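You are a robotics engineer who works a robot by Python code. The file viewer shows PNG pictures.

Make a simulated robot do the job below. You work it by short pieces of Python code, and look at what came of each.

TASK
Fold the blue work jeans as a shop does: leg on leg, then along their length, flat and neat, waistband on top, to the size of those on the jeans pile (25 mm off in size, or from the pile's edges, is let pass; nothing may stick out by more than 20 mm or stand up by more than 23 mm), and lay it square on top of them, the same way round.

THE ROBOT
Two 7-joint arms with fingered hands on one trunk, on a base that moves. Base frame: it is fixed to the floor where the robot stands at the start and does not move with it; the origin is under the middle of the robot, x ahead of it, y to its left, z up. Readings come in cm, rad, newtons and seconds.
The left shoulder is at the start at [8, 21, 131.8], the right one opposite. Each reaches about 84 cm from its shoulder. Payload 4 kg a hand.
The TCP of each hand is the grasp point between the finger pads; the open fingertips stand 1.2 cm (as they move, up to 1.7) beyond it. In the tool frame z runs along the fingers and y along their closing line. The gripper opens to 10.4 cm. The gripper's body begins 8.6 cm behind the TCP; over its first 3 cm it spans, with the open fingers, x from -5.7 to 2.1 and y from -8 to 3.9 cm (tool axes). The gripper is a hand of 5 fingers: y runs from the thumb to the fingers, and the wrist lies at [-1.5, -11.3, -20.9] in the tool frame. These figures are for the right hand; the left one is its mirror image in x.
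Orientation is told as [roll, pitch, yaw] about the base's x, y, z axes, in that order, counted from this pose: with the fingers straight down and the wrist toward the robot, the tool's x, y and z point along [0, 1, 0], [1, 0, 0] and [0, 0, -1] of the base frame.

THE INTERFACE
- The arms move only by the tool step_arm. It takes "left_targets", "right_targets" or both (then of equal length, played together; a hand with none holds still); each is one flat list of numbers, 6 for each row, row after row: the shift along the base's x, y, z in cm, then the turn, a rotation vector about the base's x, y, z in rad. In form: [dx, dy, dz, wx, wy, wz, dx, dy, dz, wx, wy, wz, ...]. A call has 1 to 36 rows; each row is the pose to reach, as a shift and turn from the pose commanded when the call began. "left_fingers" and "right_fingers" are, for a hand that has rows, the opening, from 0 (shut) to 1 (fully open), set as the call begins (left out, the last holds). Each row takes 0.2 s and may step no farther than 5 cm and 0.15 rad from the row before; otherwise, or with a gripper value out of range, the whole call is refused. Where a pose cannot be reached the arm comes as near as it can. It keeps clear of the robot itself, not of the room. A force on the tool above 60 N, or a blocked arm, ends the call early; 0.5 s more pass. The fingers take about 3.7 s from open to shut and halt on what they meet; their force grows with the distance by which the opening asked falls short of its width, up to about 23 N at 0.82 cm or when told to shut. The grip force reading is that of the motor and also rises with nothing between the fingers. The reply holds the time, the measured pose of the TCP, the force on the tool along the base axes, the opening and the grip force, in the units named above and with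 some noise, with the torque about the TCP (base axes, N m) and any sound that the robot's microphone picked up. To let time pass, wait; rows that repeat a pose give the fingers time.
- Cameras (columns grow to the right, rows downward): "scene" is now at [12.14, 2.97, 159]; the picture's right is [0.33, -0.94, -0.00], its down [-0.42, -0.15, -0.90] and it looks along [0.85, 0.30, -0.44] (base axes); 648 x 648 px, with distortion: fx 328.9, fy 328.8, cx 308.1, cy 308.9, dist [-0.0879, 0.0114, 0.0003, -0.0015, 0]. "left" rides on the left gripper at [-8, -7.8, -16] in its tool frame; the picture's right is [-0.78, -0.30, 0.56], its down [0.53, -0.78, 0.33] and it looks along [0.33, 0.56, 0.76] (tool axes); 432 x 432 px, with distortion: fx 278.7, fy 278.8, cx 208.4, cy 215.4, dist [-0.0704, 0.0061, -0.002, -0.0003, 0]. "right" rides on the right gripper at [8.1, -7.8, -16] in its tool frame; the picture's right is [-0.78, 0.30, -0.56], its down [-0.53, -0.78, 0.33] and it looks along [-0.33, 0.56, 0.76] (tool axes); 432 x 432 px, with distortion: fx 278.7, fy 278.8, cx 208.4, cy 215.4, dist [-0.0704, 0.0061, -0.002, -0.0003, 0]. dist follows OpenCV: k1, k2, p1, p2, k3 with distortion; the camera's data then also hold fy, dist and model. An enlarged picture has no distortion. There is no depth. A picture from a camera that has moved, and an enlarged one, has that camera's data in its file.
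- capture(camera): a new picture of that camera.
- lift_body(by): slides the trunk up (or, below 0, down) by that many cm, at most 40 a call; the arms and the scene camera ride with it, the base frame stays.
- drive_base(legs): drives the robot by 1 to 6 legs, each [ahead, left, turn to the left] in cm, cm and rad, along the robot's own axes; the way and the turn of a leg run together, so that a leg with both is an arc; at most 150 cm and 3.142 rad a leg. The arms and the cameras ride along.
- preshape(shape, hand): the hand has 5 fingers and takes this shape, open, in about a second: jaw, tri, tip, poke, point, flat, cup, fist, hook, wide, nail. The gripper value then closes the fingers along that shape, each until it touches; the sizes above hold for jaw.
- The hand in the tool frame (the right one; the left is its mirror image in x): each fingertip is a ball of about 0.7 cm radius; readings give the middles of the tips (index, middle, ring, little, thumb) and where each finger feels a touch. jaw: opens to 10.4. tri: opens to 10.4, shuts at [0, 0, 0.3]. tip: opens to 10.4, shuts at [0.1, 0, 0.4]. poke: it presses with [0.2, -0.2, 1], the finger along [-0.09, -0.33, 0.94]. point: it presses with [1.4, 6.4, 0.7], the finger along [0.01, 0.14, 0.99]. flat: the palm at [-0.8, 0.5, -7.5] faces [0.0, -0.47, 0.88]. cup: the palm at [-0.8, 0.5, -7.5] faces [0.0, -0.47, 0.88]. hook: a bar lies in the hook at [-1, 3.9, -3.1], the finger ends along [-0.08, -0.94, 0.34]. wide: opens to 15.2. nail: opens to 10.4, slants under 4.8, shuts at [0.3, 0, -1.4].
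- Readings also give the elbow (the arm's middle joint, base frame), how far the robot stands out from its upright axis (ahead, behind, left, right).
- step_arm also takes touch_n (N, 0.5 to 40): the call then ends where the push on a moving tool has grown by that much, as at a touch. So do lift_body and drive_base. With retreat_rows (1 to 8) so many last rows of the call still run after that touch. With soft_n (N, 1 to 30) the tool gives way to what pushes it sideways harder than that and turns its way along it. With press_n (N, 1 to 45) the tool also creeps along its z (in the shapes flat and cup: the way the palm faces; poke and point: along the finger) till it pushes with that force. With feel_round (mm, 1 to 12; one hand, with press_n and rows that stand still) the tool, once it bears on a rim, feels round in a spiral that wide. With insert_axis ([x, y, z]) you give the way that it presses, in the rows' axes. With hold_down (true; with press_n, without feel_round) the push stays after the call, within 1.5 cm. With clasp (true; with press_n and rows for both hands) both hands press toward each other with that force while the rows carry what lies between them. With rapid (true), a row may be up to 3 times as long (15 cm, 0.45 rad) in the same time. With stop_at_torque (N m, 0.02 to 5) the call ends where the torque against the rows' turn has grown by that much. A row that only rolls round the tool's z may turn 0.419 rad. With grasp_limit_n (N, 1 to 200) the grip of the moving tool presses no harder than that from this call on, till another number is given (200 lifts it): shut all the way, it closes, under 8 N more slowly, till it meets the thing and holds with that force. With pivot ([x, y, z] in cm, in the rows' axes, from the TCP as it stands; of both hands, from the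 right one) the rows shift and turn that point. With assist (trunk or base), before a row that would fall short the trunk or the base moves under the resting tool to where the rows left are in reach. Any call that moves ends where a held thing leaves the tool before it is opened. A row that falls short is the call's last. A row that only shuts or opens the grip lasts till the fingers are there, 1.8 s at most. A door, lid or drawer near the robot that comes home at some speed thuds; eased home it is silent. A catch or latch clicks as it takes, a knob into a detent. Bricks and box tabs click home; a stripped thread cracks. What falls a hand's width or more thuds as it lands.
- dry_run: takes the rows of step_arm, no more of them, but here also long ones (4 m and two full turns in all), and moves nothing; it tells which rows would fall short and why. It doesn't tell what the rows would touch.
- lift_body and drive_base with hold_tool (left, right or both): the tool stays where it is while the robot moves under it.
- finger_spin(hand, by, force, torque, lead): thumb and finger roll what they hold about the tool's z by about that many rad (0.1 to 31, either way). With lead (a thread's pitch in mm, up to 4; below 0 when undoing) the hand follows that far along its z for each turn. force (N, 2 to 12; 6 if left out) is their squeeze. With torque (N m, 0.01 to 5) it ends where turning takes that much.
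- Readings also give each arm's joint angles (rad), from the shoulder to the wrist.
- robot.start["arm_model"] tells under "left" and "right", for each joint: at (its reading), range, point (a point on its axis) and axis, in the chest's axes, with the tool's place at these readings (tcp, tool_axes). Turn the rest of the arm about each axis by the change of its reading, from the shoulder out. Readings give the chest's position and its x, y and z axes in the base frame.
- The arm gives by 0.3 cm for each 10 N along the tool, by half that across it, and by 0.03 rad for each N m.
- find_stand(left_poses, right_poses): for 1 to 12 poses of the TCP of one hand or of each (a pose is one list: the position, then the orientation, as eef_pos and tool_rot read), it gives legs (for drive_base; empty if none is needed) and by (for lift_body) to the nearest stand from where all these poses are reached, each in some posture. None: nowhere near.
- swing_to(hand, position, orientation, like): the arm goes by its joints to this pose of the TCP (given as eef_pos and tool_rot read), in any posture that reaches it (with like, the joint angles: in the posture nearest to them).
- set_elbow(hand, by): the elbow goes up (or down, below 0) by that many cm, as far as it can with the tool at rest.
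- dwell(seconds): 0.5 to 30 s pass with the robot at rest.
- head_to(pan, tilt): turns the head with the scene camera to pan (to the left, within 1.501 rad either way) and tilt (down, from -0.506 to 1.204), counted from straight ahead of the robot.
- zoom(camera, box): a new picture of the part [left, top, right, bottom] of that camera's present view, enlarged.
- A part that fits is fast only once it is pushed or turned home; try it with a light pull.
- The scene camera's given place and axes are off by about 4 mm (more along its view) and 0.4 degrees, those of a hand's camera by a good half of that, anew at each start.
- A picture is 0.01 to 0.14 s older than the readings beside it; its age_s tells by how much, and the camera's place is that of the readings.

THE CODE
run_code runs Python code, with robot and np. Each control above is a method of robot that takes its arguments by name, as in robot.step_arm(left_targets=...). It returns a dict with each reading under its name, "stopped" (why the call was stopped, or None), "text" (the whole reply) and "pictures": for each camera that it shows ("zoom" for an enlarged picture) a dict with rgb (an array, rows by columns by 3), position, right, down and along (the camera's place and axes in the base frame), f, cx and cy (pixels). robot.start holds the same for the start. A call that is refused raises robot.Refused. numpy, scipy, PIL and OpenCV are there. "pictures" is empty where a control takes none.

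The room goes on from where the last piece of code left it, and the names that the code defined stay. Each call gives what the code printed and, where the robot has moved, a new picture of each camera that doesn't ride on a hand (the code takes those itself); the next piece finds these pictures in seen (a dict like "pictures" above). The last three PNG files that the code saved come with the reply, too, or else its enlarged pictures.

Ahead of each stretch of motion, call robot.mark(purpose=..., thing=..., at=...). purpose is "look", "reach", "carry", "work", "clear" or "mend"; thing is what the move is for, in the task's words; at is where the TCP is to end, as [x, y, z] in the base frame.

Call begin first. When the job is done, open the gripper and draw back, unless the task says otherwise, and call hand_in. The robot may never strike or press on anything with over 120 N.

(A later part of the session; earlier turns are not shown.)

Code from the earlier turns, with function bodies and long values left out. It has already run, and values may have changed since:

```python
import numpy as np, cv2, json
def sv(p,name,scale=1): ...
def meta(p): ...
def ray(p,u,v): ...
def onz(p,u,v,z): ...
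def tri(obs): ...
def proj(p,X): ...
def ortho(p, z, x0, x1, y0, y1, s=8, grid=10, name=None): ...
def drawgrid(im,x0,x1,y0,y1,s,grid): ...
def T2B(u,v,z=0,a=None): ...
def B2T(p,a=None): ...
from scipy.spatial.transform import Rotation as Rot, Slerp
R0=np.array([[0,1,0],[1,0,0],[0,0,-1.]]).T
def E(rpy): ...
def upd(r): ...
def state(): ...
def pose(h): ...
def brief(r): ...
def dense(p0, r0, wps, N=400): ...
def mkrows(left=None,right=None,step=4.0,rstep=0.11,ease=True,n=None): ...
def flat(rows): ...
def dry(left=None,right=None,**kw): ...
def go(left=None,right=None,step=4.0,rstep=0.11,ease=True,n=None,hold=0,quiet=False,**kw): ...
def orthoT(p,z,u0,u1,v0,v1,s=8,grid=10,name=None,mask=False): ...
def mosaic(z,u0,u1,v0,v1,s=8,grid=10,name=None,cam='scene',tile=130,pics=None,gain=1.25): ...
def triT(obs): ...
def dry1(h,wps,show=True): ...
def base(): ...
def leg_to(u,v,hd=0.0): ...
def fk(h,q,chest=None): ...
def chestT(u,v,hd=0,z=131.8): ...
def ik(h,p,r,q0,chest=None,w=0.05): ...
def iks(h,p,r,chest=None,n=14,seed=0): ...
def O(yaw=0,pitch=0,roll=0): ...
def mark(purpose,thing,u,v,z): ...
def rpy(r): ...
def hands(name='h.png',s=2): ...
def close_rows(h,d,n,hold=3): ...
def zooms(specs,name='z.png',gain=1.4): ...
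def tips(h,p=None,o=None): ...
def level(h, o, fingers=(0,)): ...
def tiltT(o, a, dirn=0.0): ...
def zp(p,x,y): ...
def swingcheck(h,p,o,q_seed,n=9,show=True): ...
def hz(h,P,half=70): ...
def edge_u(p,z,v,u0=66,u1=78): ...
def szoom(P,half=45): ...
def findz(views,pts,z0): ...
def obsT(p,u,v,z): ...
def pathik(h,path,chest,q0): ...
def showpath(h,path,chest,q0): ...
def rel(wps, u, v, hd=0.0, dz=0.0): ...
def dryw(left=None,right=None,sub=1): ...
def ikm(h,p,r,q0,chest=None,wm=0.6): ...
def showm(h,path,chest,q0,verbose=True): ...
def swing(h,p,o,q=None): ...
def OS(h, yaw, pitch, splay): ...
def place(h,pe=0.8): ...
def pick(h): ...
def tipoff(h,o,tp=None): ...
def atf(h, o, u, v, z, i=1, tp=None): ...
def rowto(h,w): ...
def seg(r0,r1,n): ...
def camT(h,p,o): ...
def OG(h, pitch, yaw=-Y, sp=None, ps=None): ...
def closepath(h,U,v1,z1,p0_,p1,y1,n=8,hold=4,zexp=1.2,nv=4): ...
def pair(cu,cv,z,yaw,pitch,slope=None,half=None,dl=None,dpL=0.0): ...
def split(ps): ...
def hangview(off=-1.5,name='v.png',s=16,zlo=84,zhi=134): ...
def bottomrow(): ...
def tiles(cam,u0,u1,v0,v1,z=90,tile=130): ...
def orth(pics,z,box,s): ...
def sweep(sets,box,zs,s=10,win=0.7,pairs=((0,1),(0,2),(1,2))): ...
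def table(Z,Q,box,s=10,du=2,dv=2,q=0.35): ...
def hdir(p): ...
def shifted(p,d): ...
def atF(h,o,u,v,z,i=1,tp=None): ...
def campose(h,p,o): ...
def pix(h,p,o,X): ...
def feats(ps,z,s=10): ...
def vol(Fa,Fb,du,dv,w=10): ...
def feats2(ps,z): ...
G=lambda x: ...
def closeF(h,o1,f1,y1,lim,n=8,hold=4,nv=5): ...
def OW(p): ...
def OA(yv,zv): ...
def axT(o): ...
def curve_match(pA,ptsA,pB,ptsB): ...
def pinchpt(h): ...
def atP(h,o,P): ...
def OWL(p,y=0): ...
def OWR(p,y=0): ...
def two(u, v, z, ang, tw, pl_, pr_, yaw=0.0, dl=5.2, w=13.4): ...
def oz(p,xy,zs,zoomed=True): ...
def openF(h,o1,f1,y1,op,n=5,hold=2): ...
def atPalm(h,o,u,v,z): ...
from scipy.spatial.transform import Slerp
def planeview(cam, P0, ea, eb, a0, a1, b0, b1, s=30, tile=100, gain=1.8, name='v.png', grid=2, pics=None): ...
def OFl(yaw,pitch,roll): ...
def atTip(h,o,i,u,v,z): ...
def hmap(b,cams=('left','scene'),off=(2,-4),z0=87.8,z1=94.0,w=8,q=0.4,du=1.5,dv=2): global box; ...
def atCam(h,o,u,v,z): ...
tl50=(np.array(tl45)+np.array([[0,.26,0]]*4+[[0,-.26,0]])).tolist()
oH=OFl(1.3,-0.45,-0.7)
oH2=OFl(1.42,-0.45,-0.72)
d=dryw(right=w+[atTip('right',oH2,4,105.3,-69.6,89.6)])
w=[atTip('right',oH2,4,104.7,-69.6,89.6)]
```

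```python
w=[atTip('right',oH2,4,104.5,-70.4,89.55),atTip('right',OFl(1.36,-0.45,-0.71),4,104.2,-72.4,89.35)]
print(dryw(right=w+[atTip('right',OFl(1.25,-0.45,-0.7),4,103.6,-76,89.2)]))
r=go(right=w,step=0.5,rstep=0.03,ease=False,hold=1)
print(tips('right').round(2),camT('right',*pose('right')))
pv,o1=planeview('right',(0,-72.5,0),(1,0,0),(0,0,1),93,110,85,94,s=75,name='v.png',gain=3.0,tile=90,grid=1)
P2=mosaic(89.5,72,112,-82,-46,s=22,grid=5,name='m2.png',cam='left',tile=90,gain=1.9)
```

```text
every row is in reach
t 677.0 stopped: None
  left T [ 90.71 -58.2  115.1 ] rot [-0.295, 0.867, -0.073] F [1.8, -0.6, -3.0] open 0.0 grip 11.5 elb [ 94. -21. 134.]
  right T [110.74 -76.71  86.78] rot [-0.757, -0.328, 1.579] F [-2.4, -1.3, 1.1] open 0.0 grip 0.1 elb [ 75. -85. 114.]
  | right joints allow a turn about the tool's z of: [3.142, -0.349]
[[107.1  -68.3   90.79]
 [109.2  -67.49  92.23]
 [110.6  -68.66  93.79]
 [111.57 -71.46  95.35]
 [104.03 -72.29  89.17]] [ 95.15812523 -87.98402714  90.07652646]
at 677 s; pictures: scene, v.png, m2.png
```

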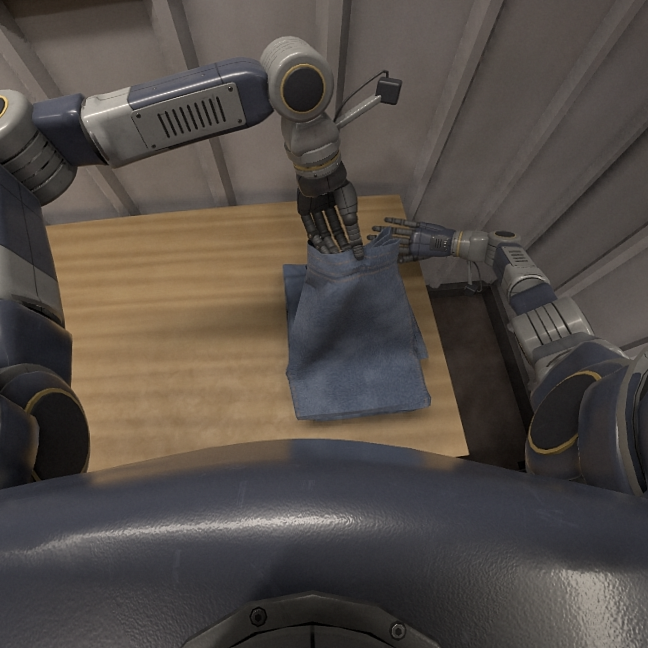

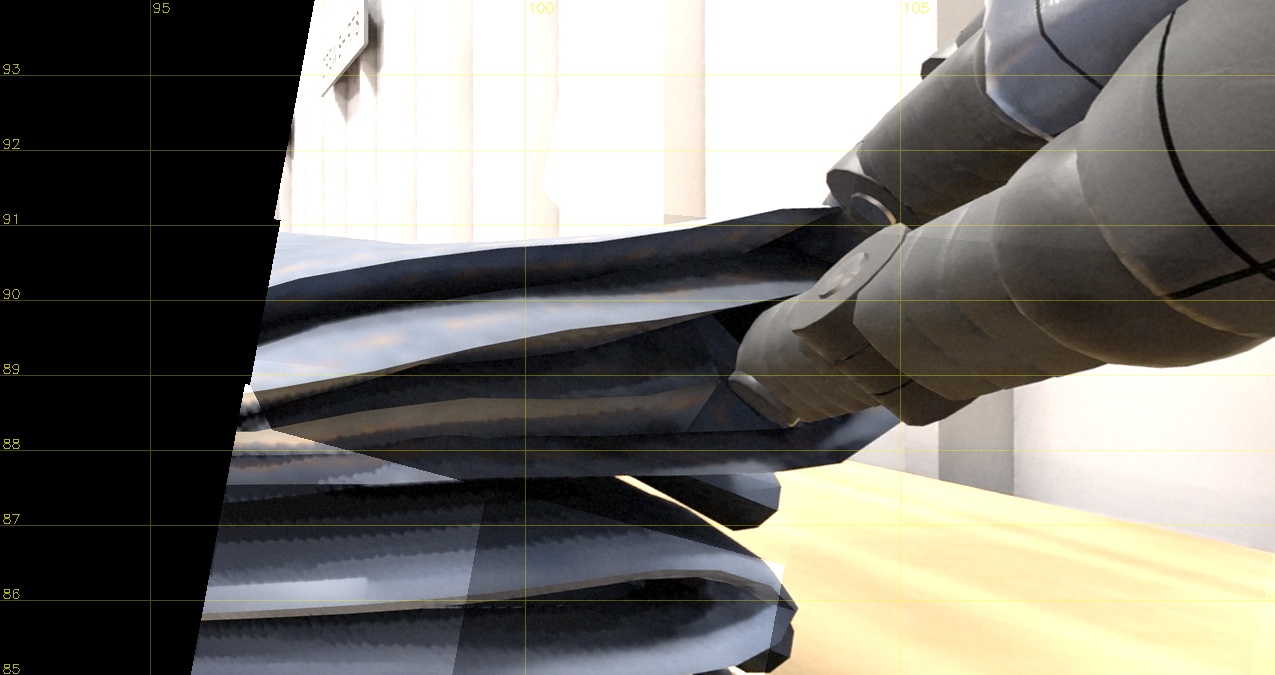

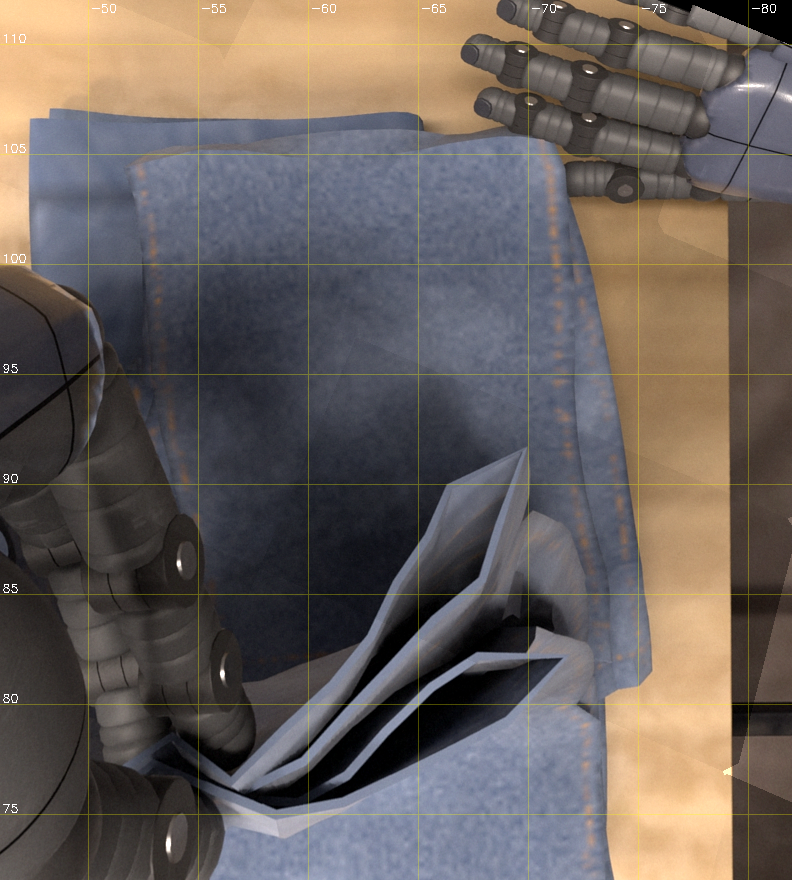

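```python
oV2=OFl(1.25,-0.62,-0.25)
end=atCam('right',oV2,86.5,-93,90.0)
wR=[atTip('right',OFl(1.27,-0.45,-0.7),4,103.5,-76,89.3),atTip('right',OFl(1.25,-0.52,-0.5),4,101,-79.5,89.8),end]
print(tips('right',*end).round(1))
d=dryw(right=wR);print(d)
if 'every row' in d:
    mark('mend','blue work jeans',*B2T(end[0]))
    r=go(right=wR,step=2.0,rstep=0.08,hold=1)
    print(camT('right',*pose('right')))
    pv,o1=planeview('right',(0,-72,0),(1,0,0),(0,0,1),84,110,85,95,s=55,name='v.png',gain=3.0,tile=90,grid=1)
    P2=mosaic(89.5,72,112,-82,-46,s=22,grid=5,name='m2.png',cam='left',tile=90,gain=1.9)
```

```text
[[100.5 -74.7  90.9]
 [103.  -74.4  91.6]
 [104.7 -76.   92.1]
 [105.8 -79.2  92.4]
 [ 96.5 -78.   89.7]]
right hand would fall short: row 2, 3 (row 2: joint 4 at its end (1 is at the shoulder); short by 0.9 cm and 0.035 rad; the last pose is in reach with the trunk moved by -10.0 cm; with assist the robot looks for a place from which the rows are in reach)
at 677 s; pictures: scene
```

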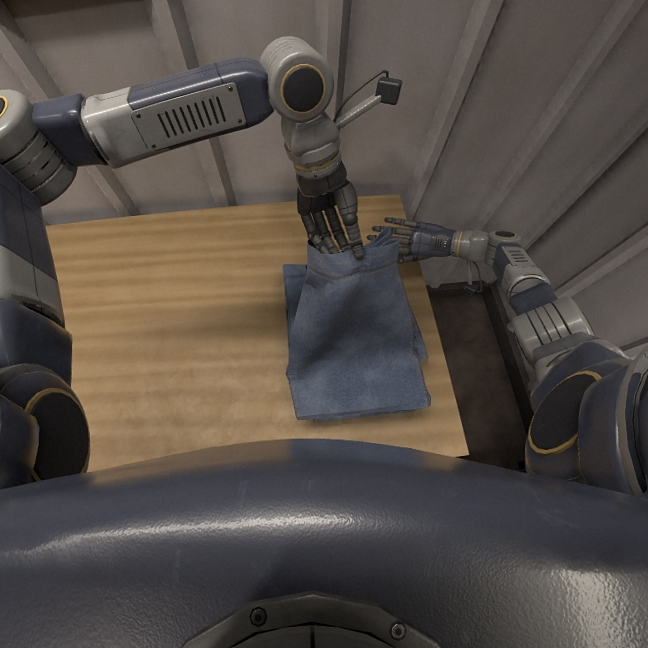

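```python
oV2=OFl(1.15,-0.58,-0.33)
end=atCam('right',oV2,84,-92,90.0)
wR=[atTip('right',OFl(1.25,-0.45,-0.7),4,103.5,-76,89.4),atTip('right',OFl(1.15,-0.48,-0.55),4,100.8,-78.6,90.0),end]
print(tips('right',*end).round(1))
d=dryw(right=wR);print(d)
if 'every row' in d:
    mark('mend','blue work jeans',*B2T(end[0]))
    r=go(right=wR,step=2.0,rstep=0.08,hold=1)
    print(camT('right',*pose('right')))
    pv,o1=planeview('right',(0,-72,0),(1,0,0),(0,0,1),84,110,85,95,s=55,name='v.png',gain=3.0,tile=90,grid=1)
    P2=mosaic(89.5,72,112,-82,-46,s=22,grid=5,name='m2.png',cam='left',tile=90,gain=1.9)
```

```text
[[ 99.8 -75.3  90.6]
 [102.4 -75.2  91.4]
 [103.9 -76.9  92.2]
 [104.6 -80.2  92.7]
 [ 95.6 -78.2  89.4]]
every row is in reach
t 679.6 stopped: None
  left T [ 90.71 -58.23 115.1 ] rot [-0.295, 0.867, -0.073] F [2.0, -2.2, -3.0] open 0.0 grip 11.7 elb [ 94. -21. 134.]
  right T [100.16 -82.84  84.06] rot [-0.386, -0.546, 1.215] F [-1.6, 0.2, 2.7] open 0.0 grip 0.0 elb [ 67. -87. 112.]
  | right joints allow a turn about the tool's z of: [2.269, -0.698]
[ 84.01316664 -91.98054213  90.10334238]
at 680 s; pictures: scene, v.png, m2.png
```

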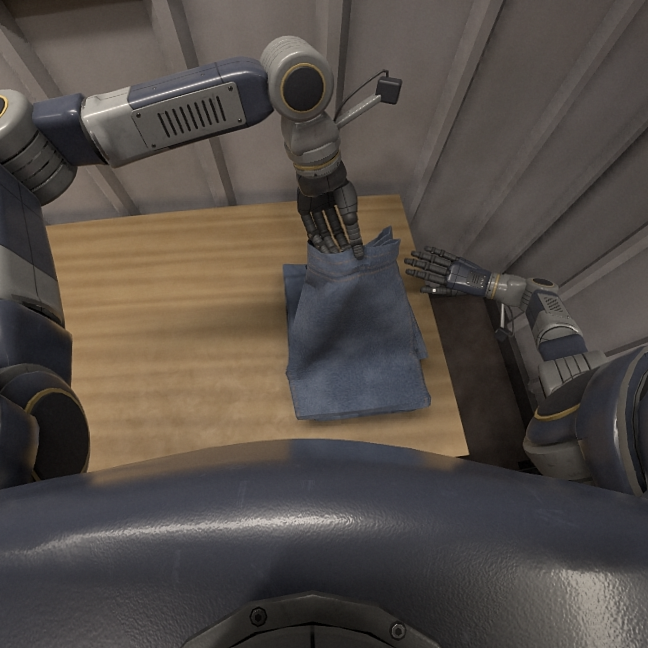

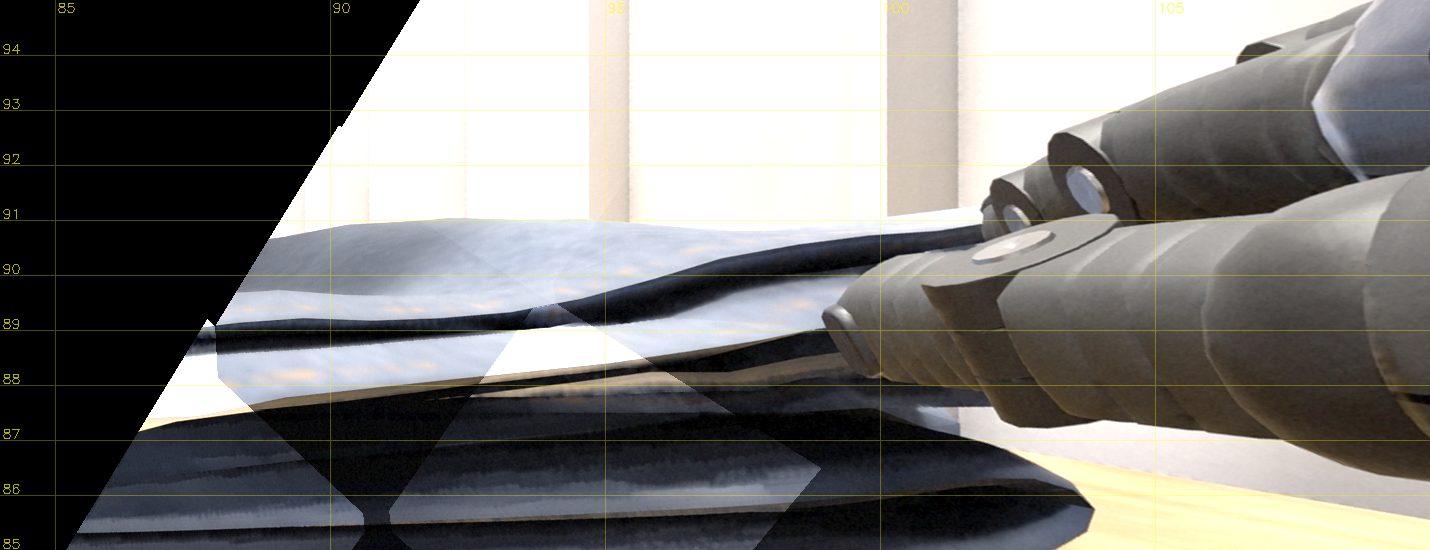

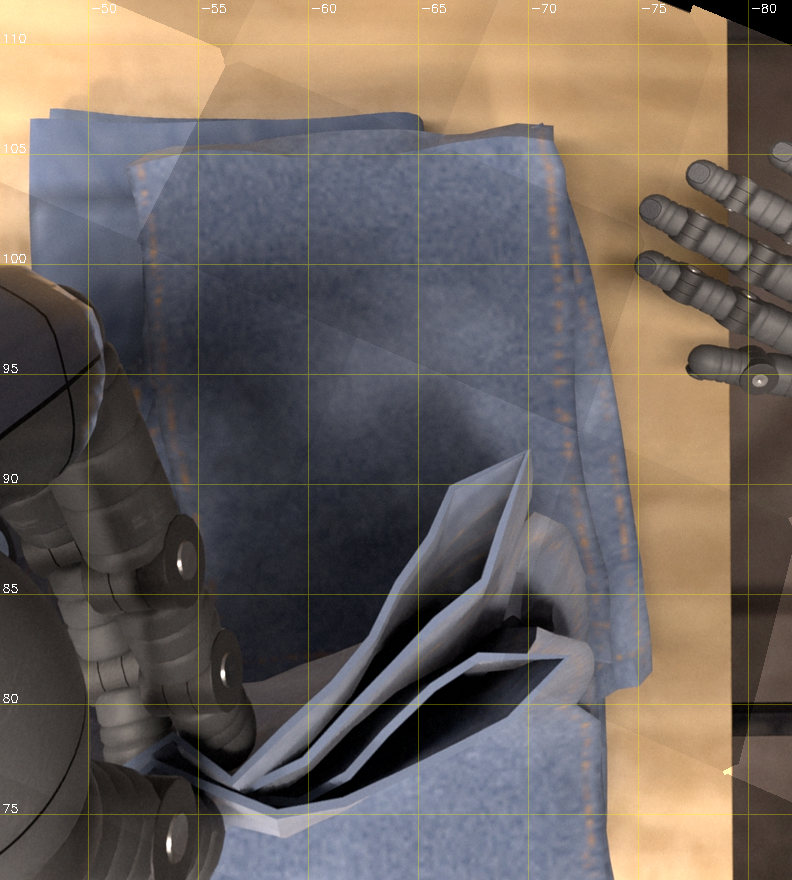

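```python
oP=OFl(1.48,-0.53,-0.05)
wR=[atTip('right',OFl(1.22,-0.56,-0.25),0,98.5,-75,94.2),atTip('right',OFl(1.38,-0.54,-0.12),0,96,-66,94.6),atTip('right',oP,0,94.3,-55.8,93.6)]
pr_=[atTip('right',oP,0,94.3,-55.8,92.2),atTip('right',oP,0,95.0,-55.8,91.3),atTip('right',oP,0,96.2,-55.8,90.1)]
print(tips('right',*pr_[0]).round(1),camT('right',*pr_[0]).round(1))
d=dryw(right=wR+pr_);print(d)
if 'every row' in d:
    mark('mend','blue work jeans',*B2T(pr_[-1][0]))
    r=go(right=wR,step=3.0,rstep=0.1)
    r=go(right=pr_,step=0.5,ease=False,hold=2,touch_n=10)
    print(tips('right').round(1))
    L,R=hands()
    P2=mosaic(89.5,72,112,-82,-46,s=22,grid=5,name='m2.png',cam='left',tile=90,gain=1.9)
```

```text
[[ 94.3 -55.8  92.2]
 [ 96.8 -54.8  92.3]
 [ 98.9 -56.   92.4]
 [100.8 -58.7  92.6]
 [ 91.1 -60.   91.9]] [ 85.4 -76.9  94.7]
every row is in reach
t 682.9 stopped: None
  left T [ 90.73 -58.19 115.1 ] rot [-0.295, 0.867, -0.073] F [2.1, -1.3, -3.1] open 0.0 grip 11.2 elb [ 94. -21. 134.]
  right T [ 95.3  -62.94  86.63] rot [-0.063, -0.534, 1.403] F [-1.0, 0.7, 1.5] open 0.0 grip 0.2 elb [ 66. -86. 110.]
  | right joints allow a turn about the tool's z of: [1.222, -1.571]
t 685.6 stopped: None
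  left T [ 90.67 -58.18 115.11] rot [-0.295, 0.867, -0.073] F [2.1, -1.3, -3.0] open 0.0 grip 10.8 elb [ 94. -21. 134.]
  right T [ 97.04 -62.92  83.35] rot [-0.054, -0.531, 1.398] F [-5.4, -0.9, 2.7] open 9.61 grip 0.1 elb [ 70. -84. 110.]
  | right joints allow a turn about the tool's z of: [1.222, -1.222]
[[ 96.1 -55.7  90.3]
 [ 98.6 -54.8  90.4]
 [100.7 -55.9  90.5]
 [102.6 -58.7  90.6]
 [ 92.9 -60.   90. ]]
at 686 s; pictures: scene, h.png, m2.png
```

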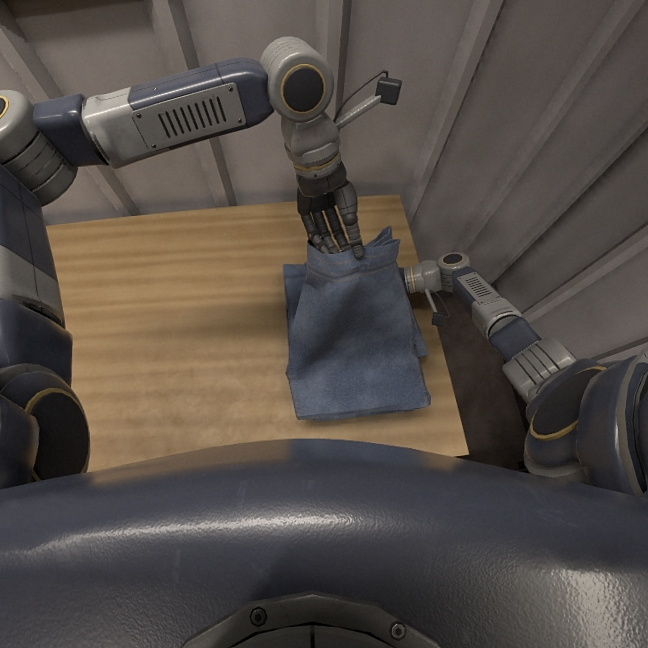

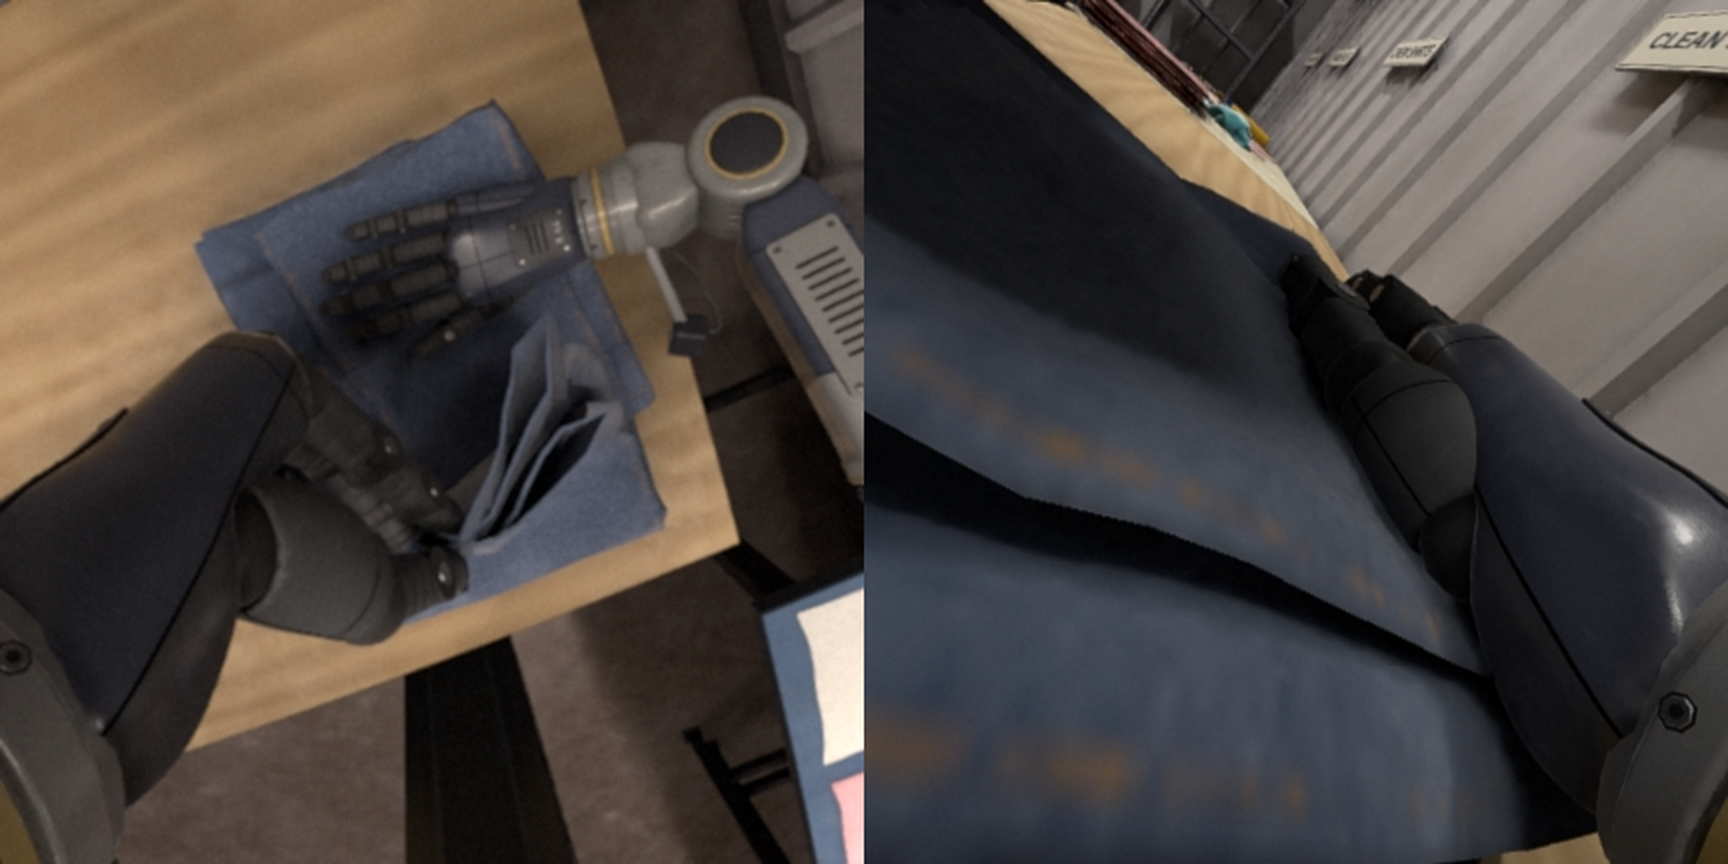

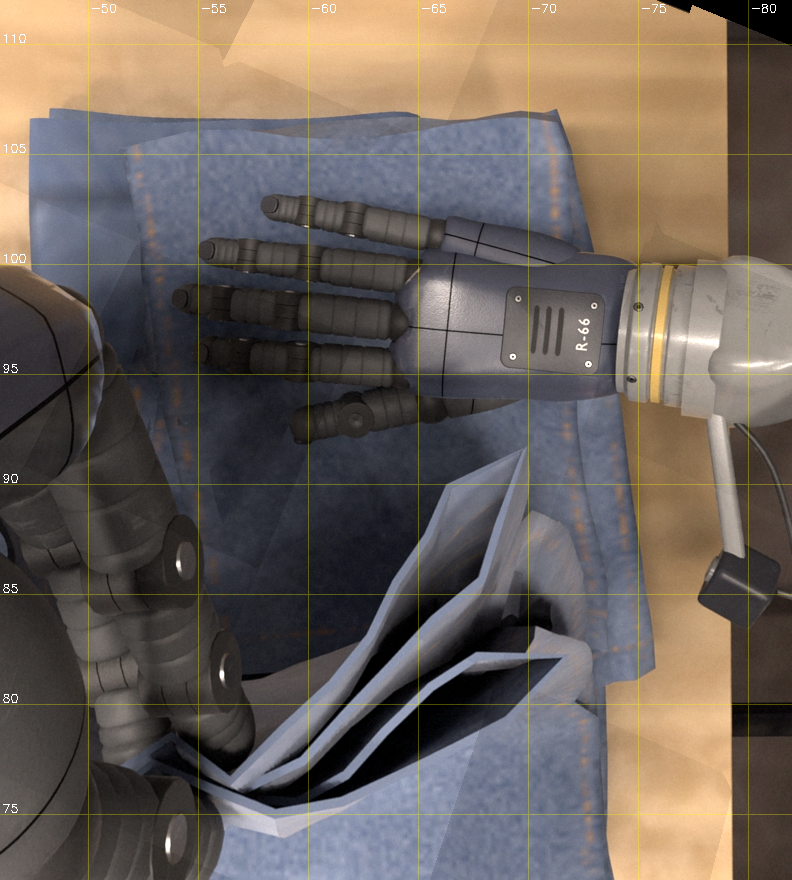

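```python
end=atCam('right',oV2,84,-92,90.3)
wR=[atTip('right',oP,0,96.2,-56.3,93.8),atTip('right',OFl(1.38,-0.54,-0.12),0,97,-66,94.8),atTip('right',OFl(1.22,-0.56,-0.25),0,99,-75,94),end]
d=dryw(right=wR);print(d)
if 'every row' in d:
    mark('clear','blue work jeans',*B2T(end[0]))
    r=go(right=wR,step=3.0,rstep=0.1,hold=1)
    print(camT('right',*pose('right')))
    pv,o1=planeview('right',(0,-72,0),(1,0,0),(0,0,1),84,110,85,95,s=55,name='v.png',gain=3.0,tile=90,grid=1)
    P2=mosaic(89.5,72,112,-82,-46,s=22,grid=5,name='m2.png',cam='left',tile=90,gain=1.9)
```

```text
every row is in reach
t 689.0 stopped: None
  left T [ 90.71 -58.2  115.12] rot [-0.295, 0.867, -0.073] F [1.7, -1.0, -2.7] open 0.0 grip 11.1 elb [ 94. -21. 134.]
  right T [100.15 -82.82  84.09] rot [-0.386, -0.546, 1.213] F [-2.6, 0.8, 0.8] open 9.61 grip 0.0 elb [ 67. -87. 112.]
  | right joints allow a turn about the tool's z of: [2.269, -0.698]
[ 83.98277348 -91.9294511   90.13334238]
at 689 s; pictures: scene, v.png, m2.png
```

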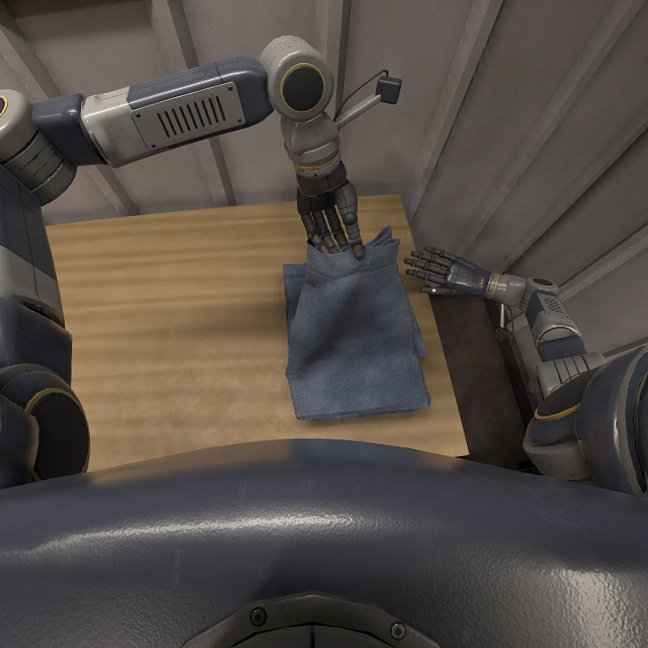

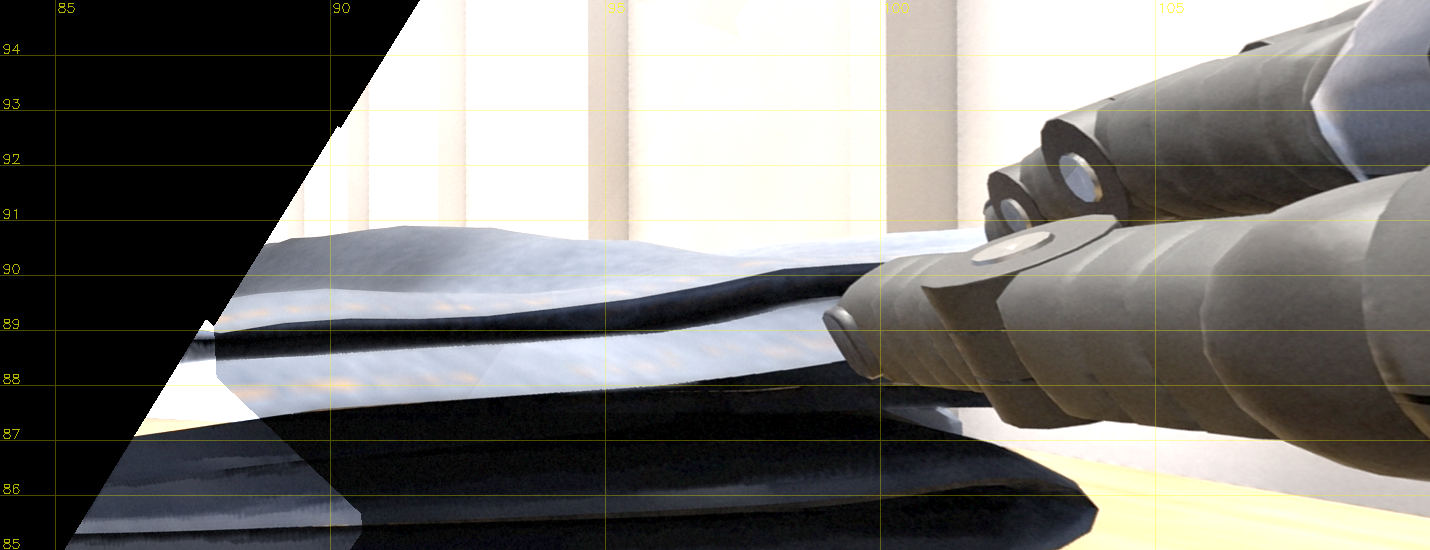

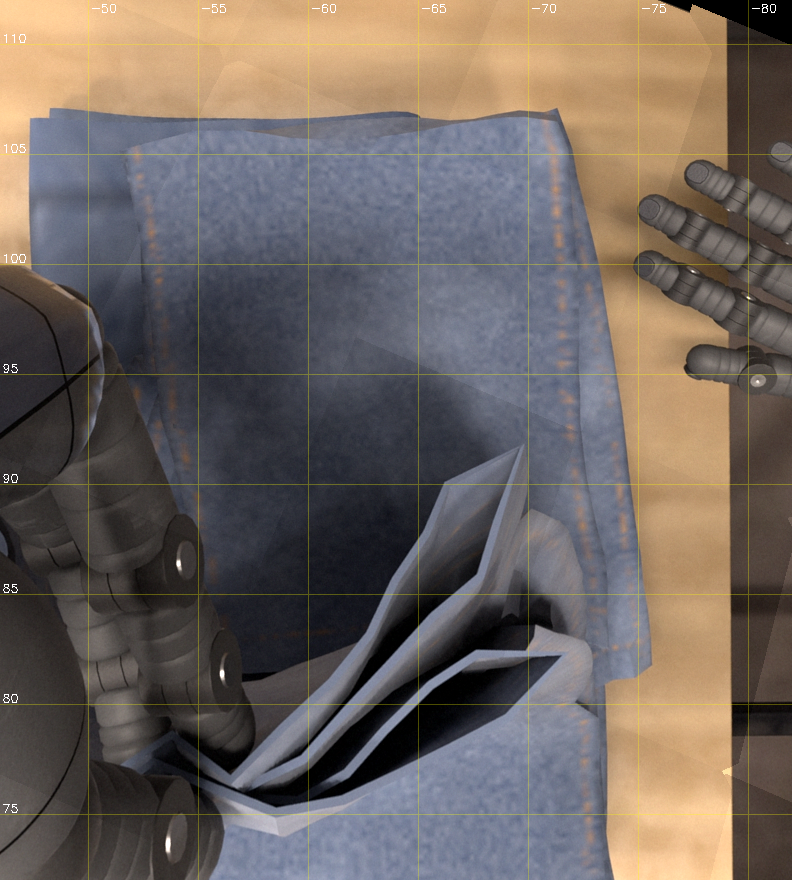

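```python
p0,o0=pose('right');o1=OS('right',0.0,0.62,0.33)
sl=Slerp([0,1],Rot.concatenate([o0,o1]))
wR=[atPalm('right',sl(0.12),99,-86,96),atPalm('right',sl(0.55),106,-83,101),(T2B(109.5,-73,96.5),o1)]
d=dryw(right=wR);print(d)
rows=mkrows(None,wR,4.0,0.13)
for b in rows['right_targets']:
    pr_,or_=p0+b[:3],Rot.from_rotvec(b[3:])*o0;tr=tips('right',pr_,or_)
    print(tr[1].round(1),tr[4].round(1),'zmin',tr[:,2].min().round(1),'cam',camT('right',pr_,or_).round(0),'wr',B2T(pr_+or_.as_matrix()@R0@np.array([-1.5,-11.3,-20.9])).round(0))
tr50=(np.array(tl50)*[-1,1,1]).tolist()
for p in (0.62,0.7):
    print(dryw(right=wR+[atF('right',OWR(p),110.3,-60,88.5,tp=tr50),atF('right',OWR(p),105.2,-60,88.6,tp=tr50),atP('right',OWR(p+0.1),(107.5,-59,90)),atF('right',OWR(p),111.5,-60,88.6,tp=tr50)]))
```

```text
every row is in reach
[102.8 -75.8  92.8] [ 95.9 -78.6  90.9] zmin 90.9 cam [ 84. -92.  92.] wr [  89. -101.   97.]
[104.2 -76.2  94.6] [ 97.  -78.7  93.2] zmin 93.2 cam [ 84. -92.  95.] wr [  89. -101.  100.]
[105.8 -76.5  95.9] [ 98.4 -78.4  95.3] zmin 95.3 cam [ 85. -90.  98.] wr [  90. -100.  103.]
[107.4 -76.6  96.5] [ 99.8 -78.   96.5] zmin 96.4 cam [ 86. -89. 101.] wr [ 90. -98. 105.]
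[108.9 -76.7  96.6] [101.3 -77.5  97.4] zmin 96.6 cam [ 87. -87. 103.] wr [ 91. -97. 107.]
[110.4 -76.9  96.6] [102.9 -77.1  98.1] zmin 96.6 cam [ 89. -86. 105.] wr [ 92. -96. 109.]
[111.8 -77.   96.4] [104.4 -76.7  98.6] zmin 96.4 cam [ 91. -84. 107.] wr [ 94. -95. 110.]
[113.  -77.2  96.1] [105.9 -76.3  99. ] zmin 96.1 cam [ 92. -83. 109.] wr [ 95. -93. 112.]
[114.2 -77.4  95.7] [107.5 -76.   99.2] zmin 95.7 cam [ 95. -81. 111.] wr [ 96. -92. 113.]
[115.2 -77.5  95.2] [109.  -75.6  99.4] zmin 95.2 cam [ 97. -80. 112.] wr [ 98. -91. 115.]
[116.1 -77.5  94.7] [110.5 -75.1  99.4] zmin 94.7 cam [ 99. -79. 113.] wr [100. -89. 116.]
[116.9 -77.2  94.1] [112.  -74.4  99.3] zmin 94.1 cam [102. -77. 114.] wr [102. -88. 117.]
[117.6 -76.8  93.5] [113.4 -73.6  99.1] zmin 93.5 cam [105. -75. 115.] wr [104. -86. 117.]
[118.2 -76.3  92.9] [114.8 -72.7  98.8] zmin 92.9 cam [107. -74. 115.] wr [106. -85. 118.]
[118.6 -75.6  92.3] [116.  -71.8  98.4] zmin 92.3 cam [110. -72. 115.] wr [109. -83. 119.]
[118.8 -75.   91.7] [117.  -71.1  98.1] zmin 91.7 cam [112. -71. 116.] wr [111. -82. 119.]
[118.9 -74.7  91.5] [117.4 -70.7  97.9] zmin 91.5 cam [113. -71. 115.] wr [112. -81. 119.]
every row is in reach
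every row is in reach
at 689 s; pictures: scene
```

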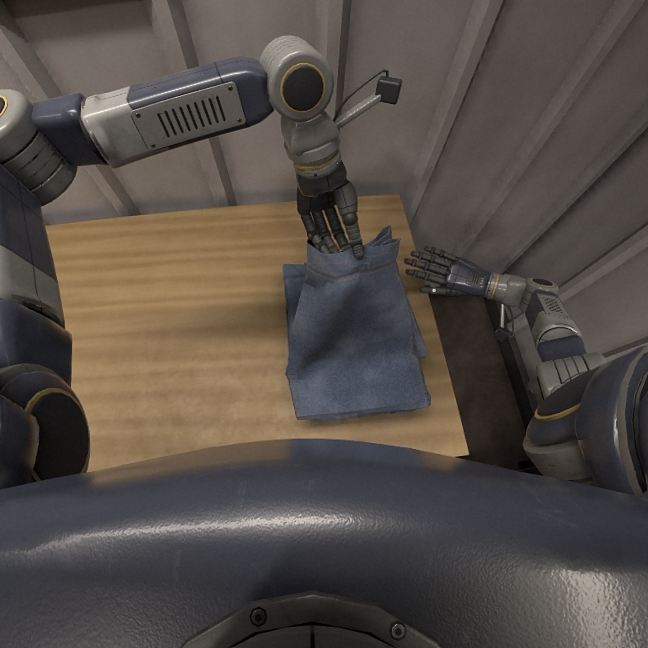

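```python
mark('mend','knee fold of the blue work jeans',108,-59,91)
r=go(right=wR,step=4.0,rstep=0.13)
r=upd(robot.preshape(shape='jaw',hand='right'))
o=OWR(0.68)
w=[atF('right',o,111.3,-63,91.0,tp=tr50),atF('right',o,110.2,-60,88.6,tp=tr50)]
d=dryw(right=w);print(d)
if 'every row' in d:
    r=go(right=w,step=1.6,rstep=0.05,hold=1,right_fingers=0.5)
    print(tips('right').round(2),camT('right',*pose('right')))
    L,R=hands()
    P2=mosaic(89.5,72,116,-82,-46,s=22,grid=5,name='m2.png',cam='left',tile=90,gain=1.9)
```

```text
t 693.1 stopped: None
  left T [ 90.68 -58.18 115.12] rot [-0.295, 0.867, -0.073] F [-0.4, -1.1, -2.6] open 0.0 grip 11.0 elb [ 94. -21. 134.]
  right T [109.56 -72.96  96.61] rot [0.333, 0.618, -0.105] F [-0.8, 0.3, -0.7] open 9.61 grip 0.1 elb [ 83. -87. 126.]
  | right joints allow a turn about the tool's z of: [1.047, -0.698]
every row is in reach
t 696.8 stopped: None
  left T [ 90.71 -58.12 115.13] rot [-0.295, 0.867, -0.075] F [0.7, -1.5, -2.8] open 0.0 grip 11.2 elb [ 94. -21. 134.]
  right T [108.14 -58.93  91.18] rot [0.3, 0.677, -0.115] F [0.9, -0.6, -2.2] open 5.13 grip 0.1 elb [ 86. -80. 124.]
  | right joints allow a turn about the tool's z of: [0.873, -0.873]
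[[110.59 -58.3   88.99]
 [110.19 -59.93  88.53]
 [110.28 -61.58  88.44]
 [110.83 -63.38  88.84]
 [105.35 -58.83  93.07]] [113.13477201 -56.04495555 109.82340533]
at 697 s; pictures: scene, h.png, m2.png
```

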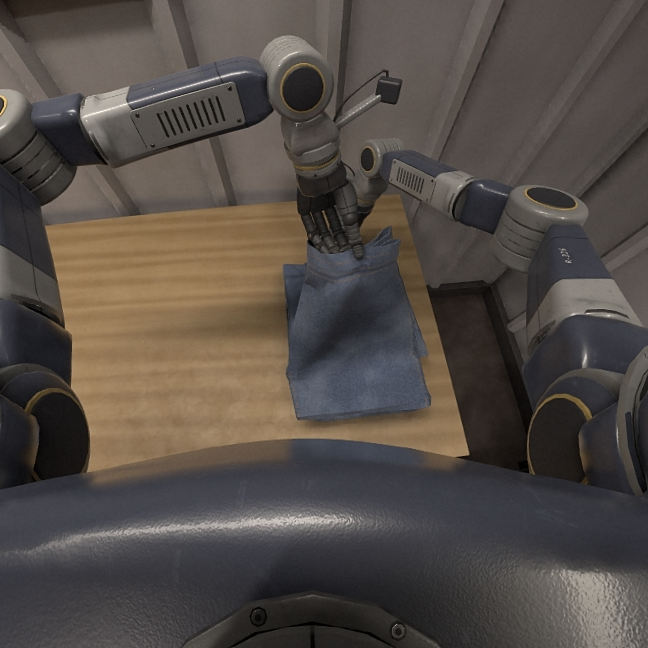

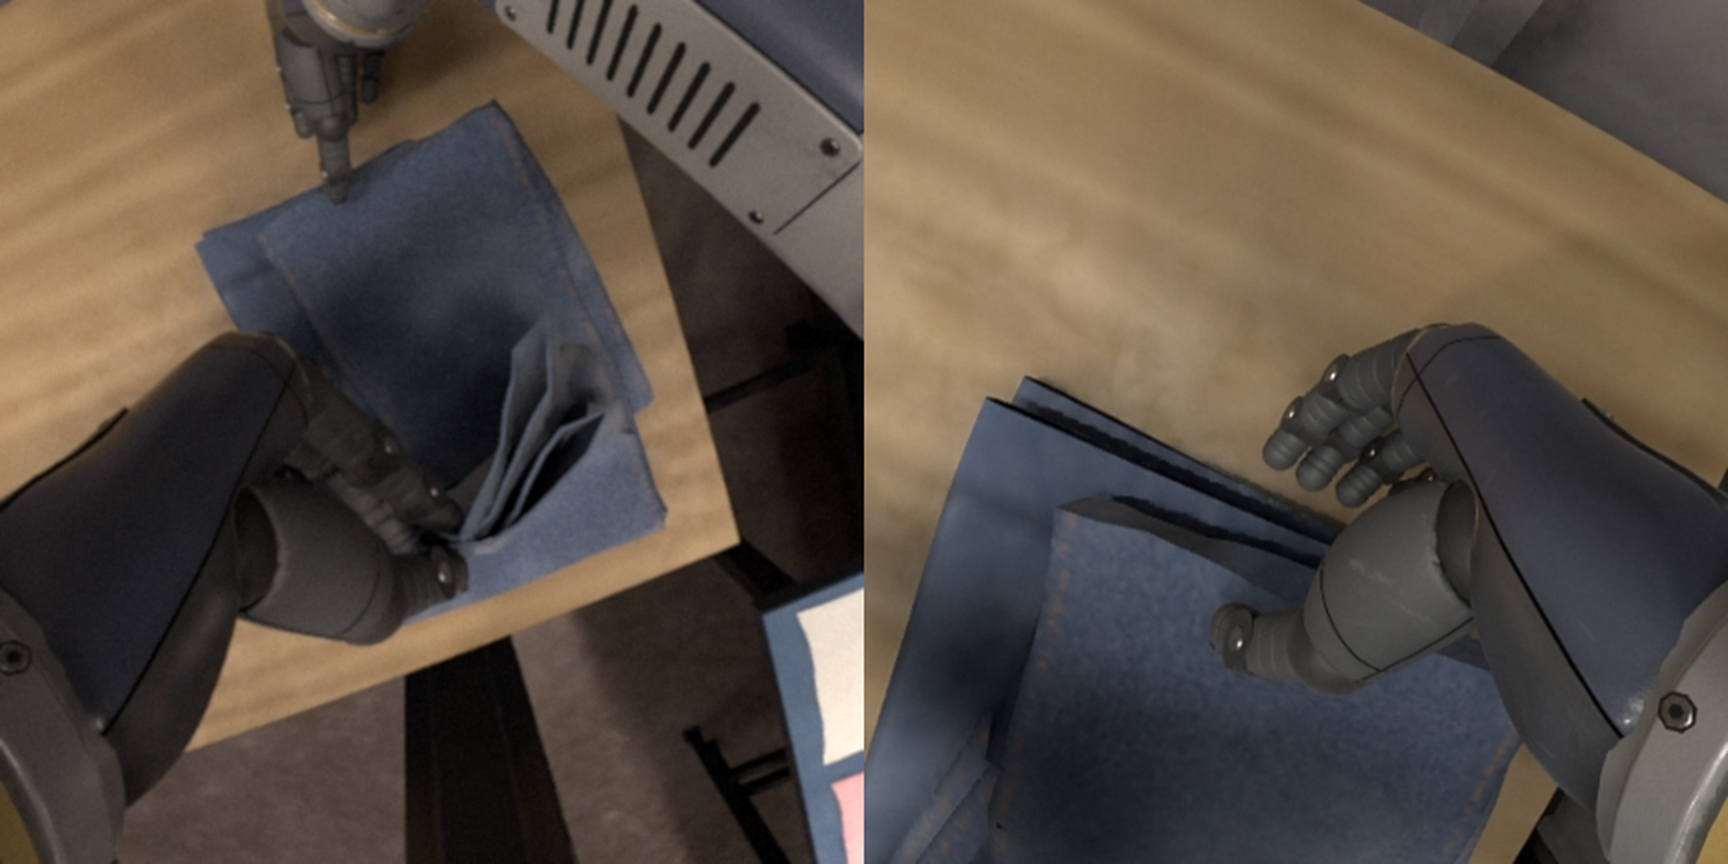

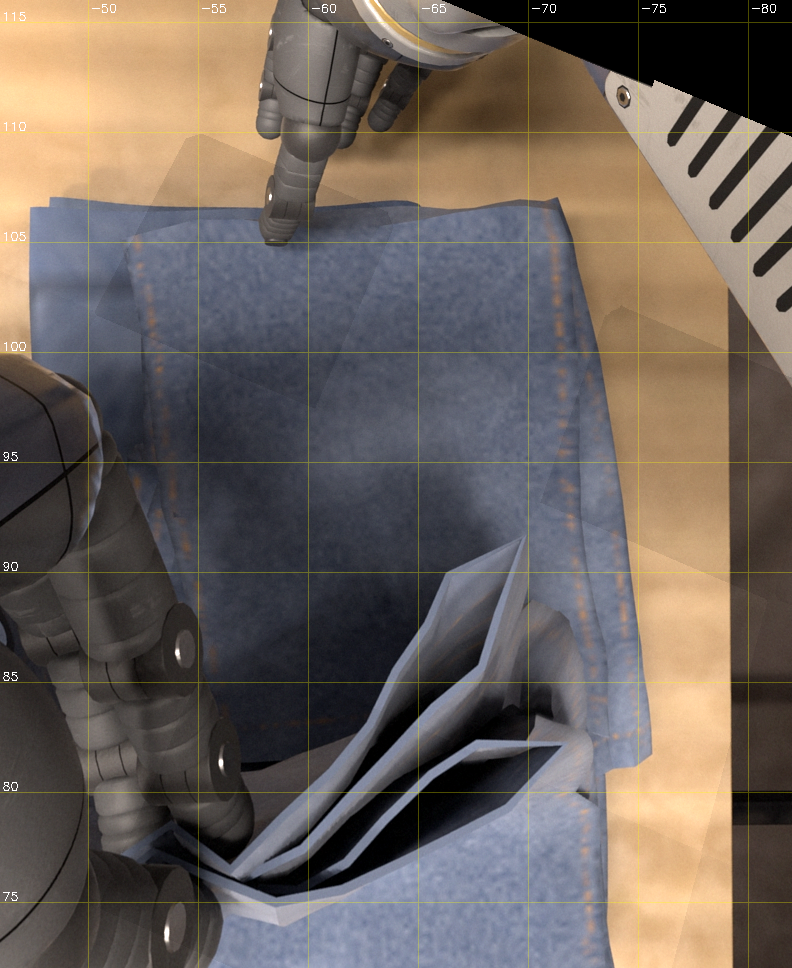

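```python
Z,Q=hmap((88,109,-74,-48),cams=('left','right'),off=(0,0),z0=87.5,z1=92.6,du=1,dv=2,q=0.35)
ps=zooms([('right',[80,200,260,380]),('left',[115,55,215,155])],'z.png',2.2)
```

```text
u\v   -50   -52   -54   -56   -58   -60   -62   -64   -66   -68   -70   -72
  107     .     .     .     .     .     .     .     .     .     .     .     .
  106  92.5     .  89.9  90.1     .     .     .     .     .     .     .     .
  105  92.4  89.8  89.9  90.0  90.0     .     .     .  90.9     .     .     .
  104     .  89.9  89.8  90.0  90.2     .     .     .  90.8  90.7  90.7     .
  103  90.8  90.1  89.7  90.0  90.2  92.5     .     .  90.6  90.6  90.6     .
  102     .  89.6  89.7  89.9  90.0  90.1  90.3  90.4  90.5  90.5  90.5     .
  101  87.5  89.2  89.7  89.9  90.0  90.2  90.3  90.4  90.4  90.4  90.5  90.3
  100  89.7  87.7  89.8  90.0  90.1  90.3  90.3  90.3  90.4  90.4  90.4  90.3
   99  89.4  87.5  90.2  90.2  90.3  90.4  90.4  90.5  90.5  90.5  90.4  90.3
   98  89.1  89.0  90.2  90.5  90.5  90.6  90.7  90.7  90.7  90.6     .     .
   97     .  89.0  90.2  90.7  90.8  90.9  91.2  91.1  90.7  90.7     .     .
   96     .  89.1  90.2  91.0  91.0  91.2  91.3  91.0  90.4     .     .     .
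   95     .  87.6  89.4  91.1  91.1  91.3  91.1  90.4     .     .     .     .
   94     .     .  88.6  91.1     .  91.2  90.2     .     .     .     .     .
   93     .     .  88.6  91.2     .     .     .     .     .     .     .     .
   92     .     .  87.6  91.2     .     .     .     .     .     .     .     .
   91     .     .     .     .     .     .     .     .     .     .     .     .
   90     .     .     .     .     .     .     .     .     .     .     .     .
at 697 s; pictures: z.png
```

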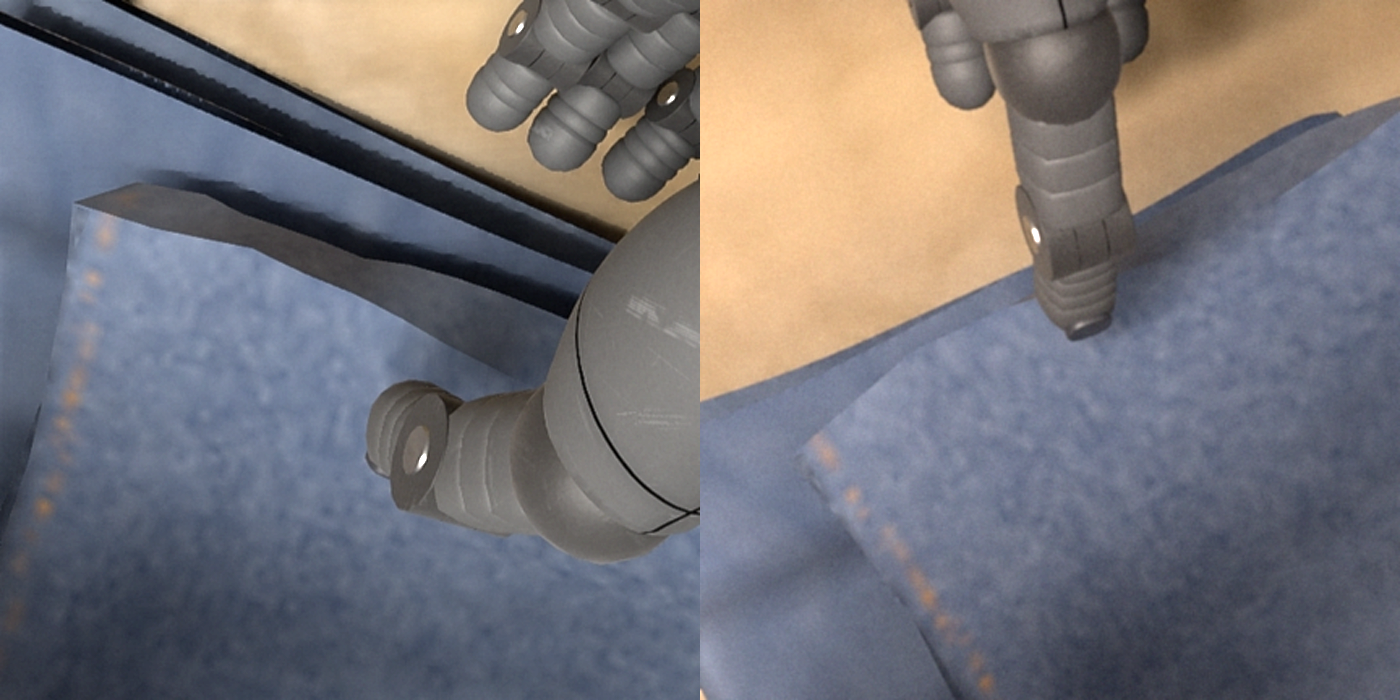

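```python
tr62=(np.array(tr50)+np.array([[0,.62,0]]*4+[[0,-.62,0]])).tolist()
o=OWR(0.6)
w=[atF('right',o,103.4,-59.3,92.3,i=4,tp=tr62)]
w2=[atF('right',o,103.4,-59.3,88.9,i=4,tp=tr62)]
d=dryw(right=w+w2+[atF('right',o,106.5,-59.3,89.2,i=4,tp=tr62)]);print(d)
if 'every row' in d:
    r=go(right=w,step=0.7,rstep=0.04,hold=1,right_fingers=0.62)
    print(tips('right').round(2))
    w2=[atF('right',o,103.4,-59.3,88.9,i=4)]
    r=go(right=w2,step=0.4,ease=False,hold=2,touch_n=6)
    print(tips('right').round(2),r.get('right_touch'))
    P2=mosaic(89.5,72,116,-82,-46,s=22,grid=5,name='m2.png',cam='left',tile=90,gain=1.9)
    ps=zooms([('right',[50,200,270,420])],'z.png',2.2)
```

```text
every row is in reach
t 698.1 stopped: None
  left T [ 90.71 -58.14 115.13] rot [-0.295, 0.867, -0.075] F [0.7, -1.5, -2.8] open 0.0 grip 10.7 elb [ 94. -21. 134.]
  right T [106.88 -59.45  90.21] rot [0.3, 0.602, -0.108] F [-0.5, -0.3, 0.0] open 6.53 grip 0.0 elb [ 85. -83. 123.]
  | right joints allow a turn about the tool's z of: [1.047, -1.047]
[[110.05 -58.71  87.81]
 [109.79 -60.29  87.37]
 [109.63 -62.16  87.4 ]
 [110.28 -63.8   87.72]
 [103.4  -59.28  92.27]]
t 700.8 stopped: None
  left T [ 90.7  -58.1  115.13] rot [-0.297, 0.867, -0.075] F [0.7, -1.5, -2.8] open 0.0 grip 11.2 elb [ 94. -21. 134.]
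  right T [106.9  -59.43  87.02] rot [0.302, 0.607, -0.108] F [-0.1, -0.2, 4.6] open 6.56 grip 0.0 elb [ 85. -81. 122.]
  | right joints allow a turn about the tool's z of: [0.873, -0.873]
[[110.06 -58.7   84.61]
 [109.79 -60.28  84.17]
 [109.63 -62.14  84.19]
 [110.28 -63.79  84.51]
 [103.36 -59.25  89.17]] None
at 701 s; pictures: scene, m2.png, z.png
```

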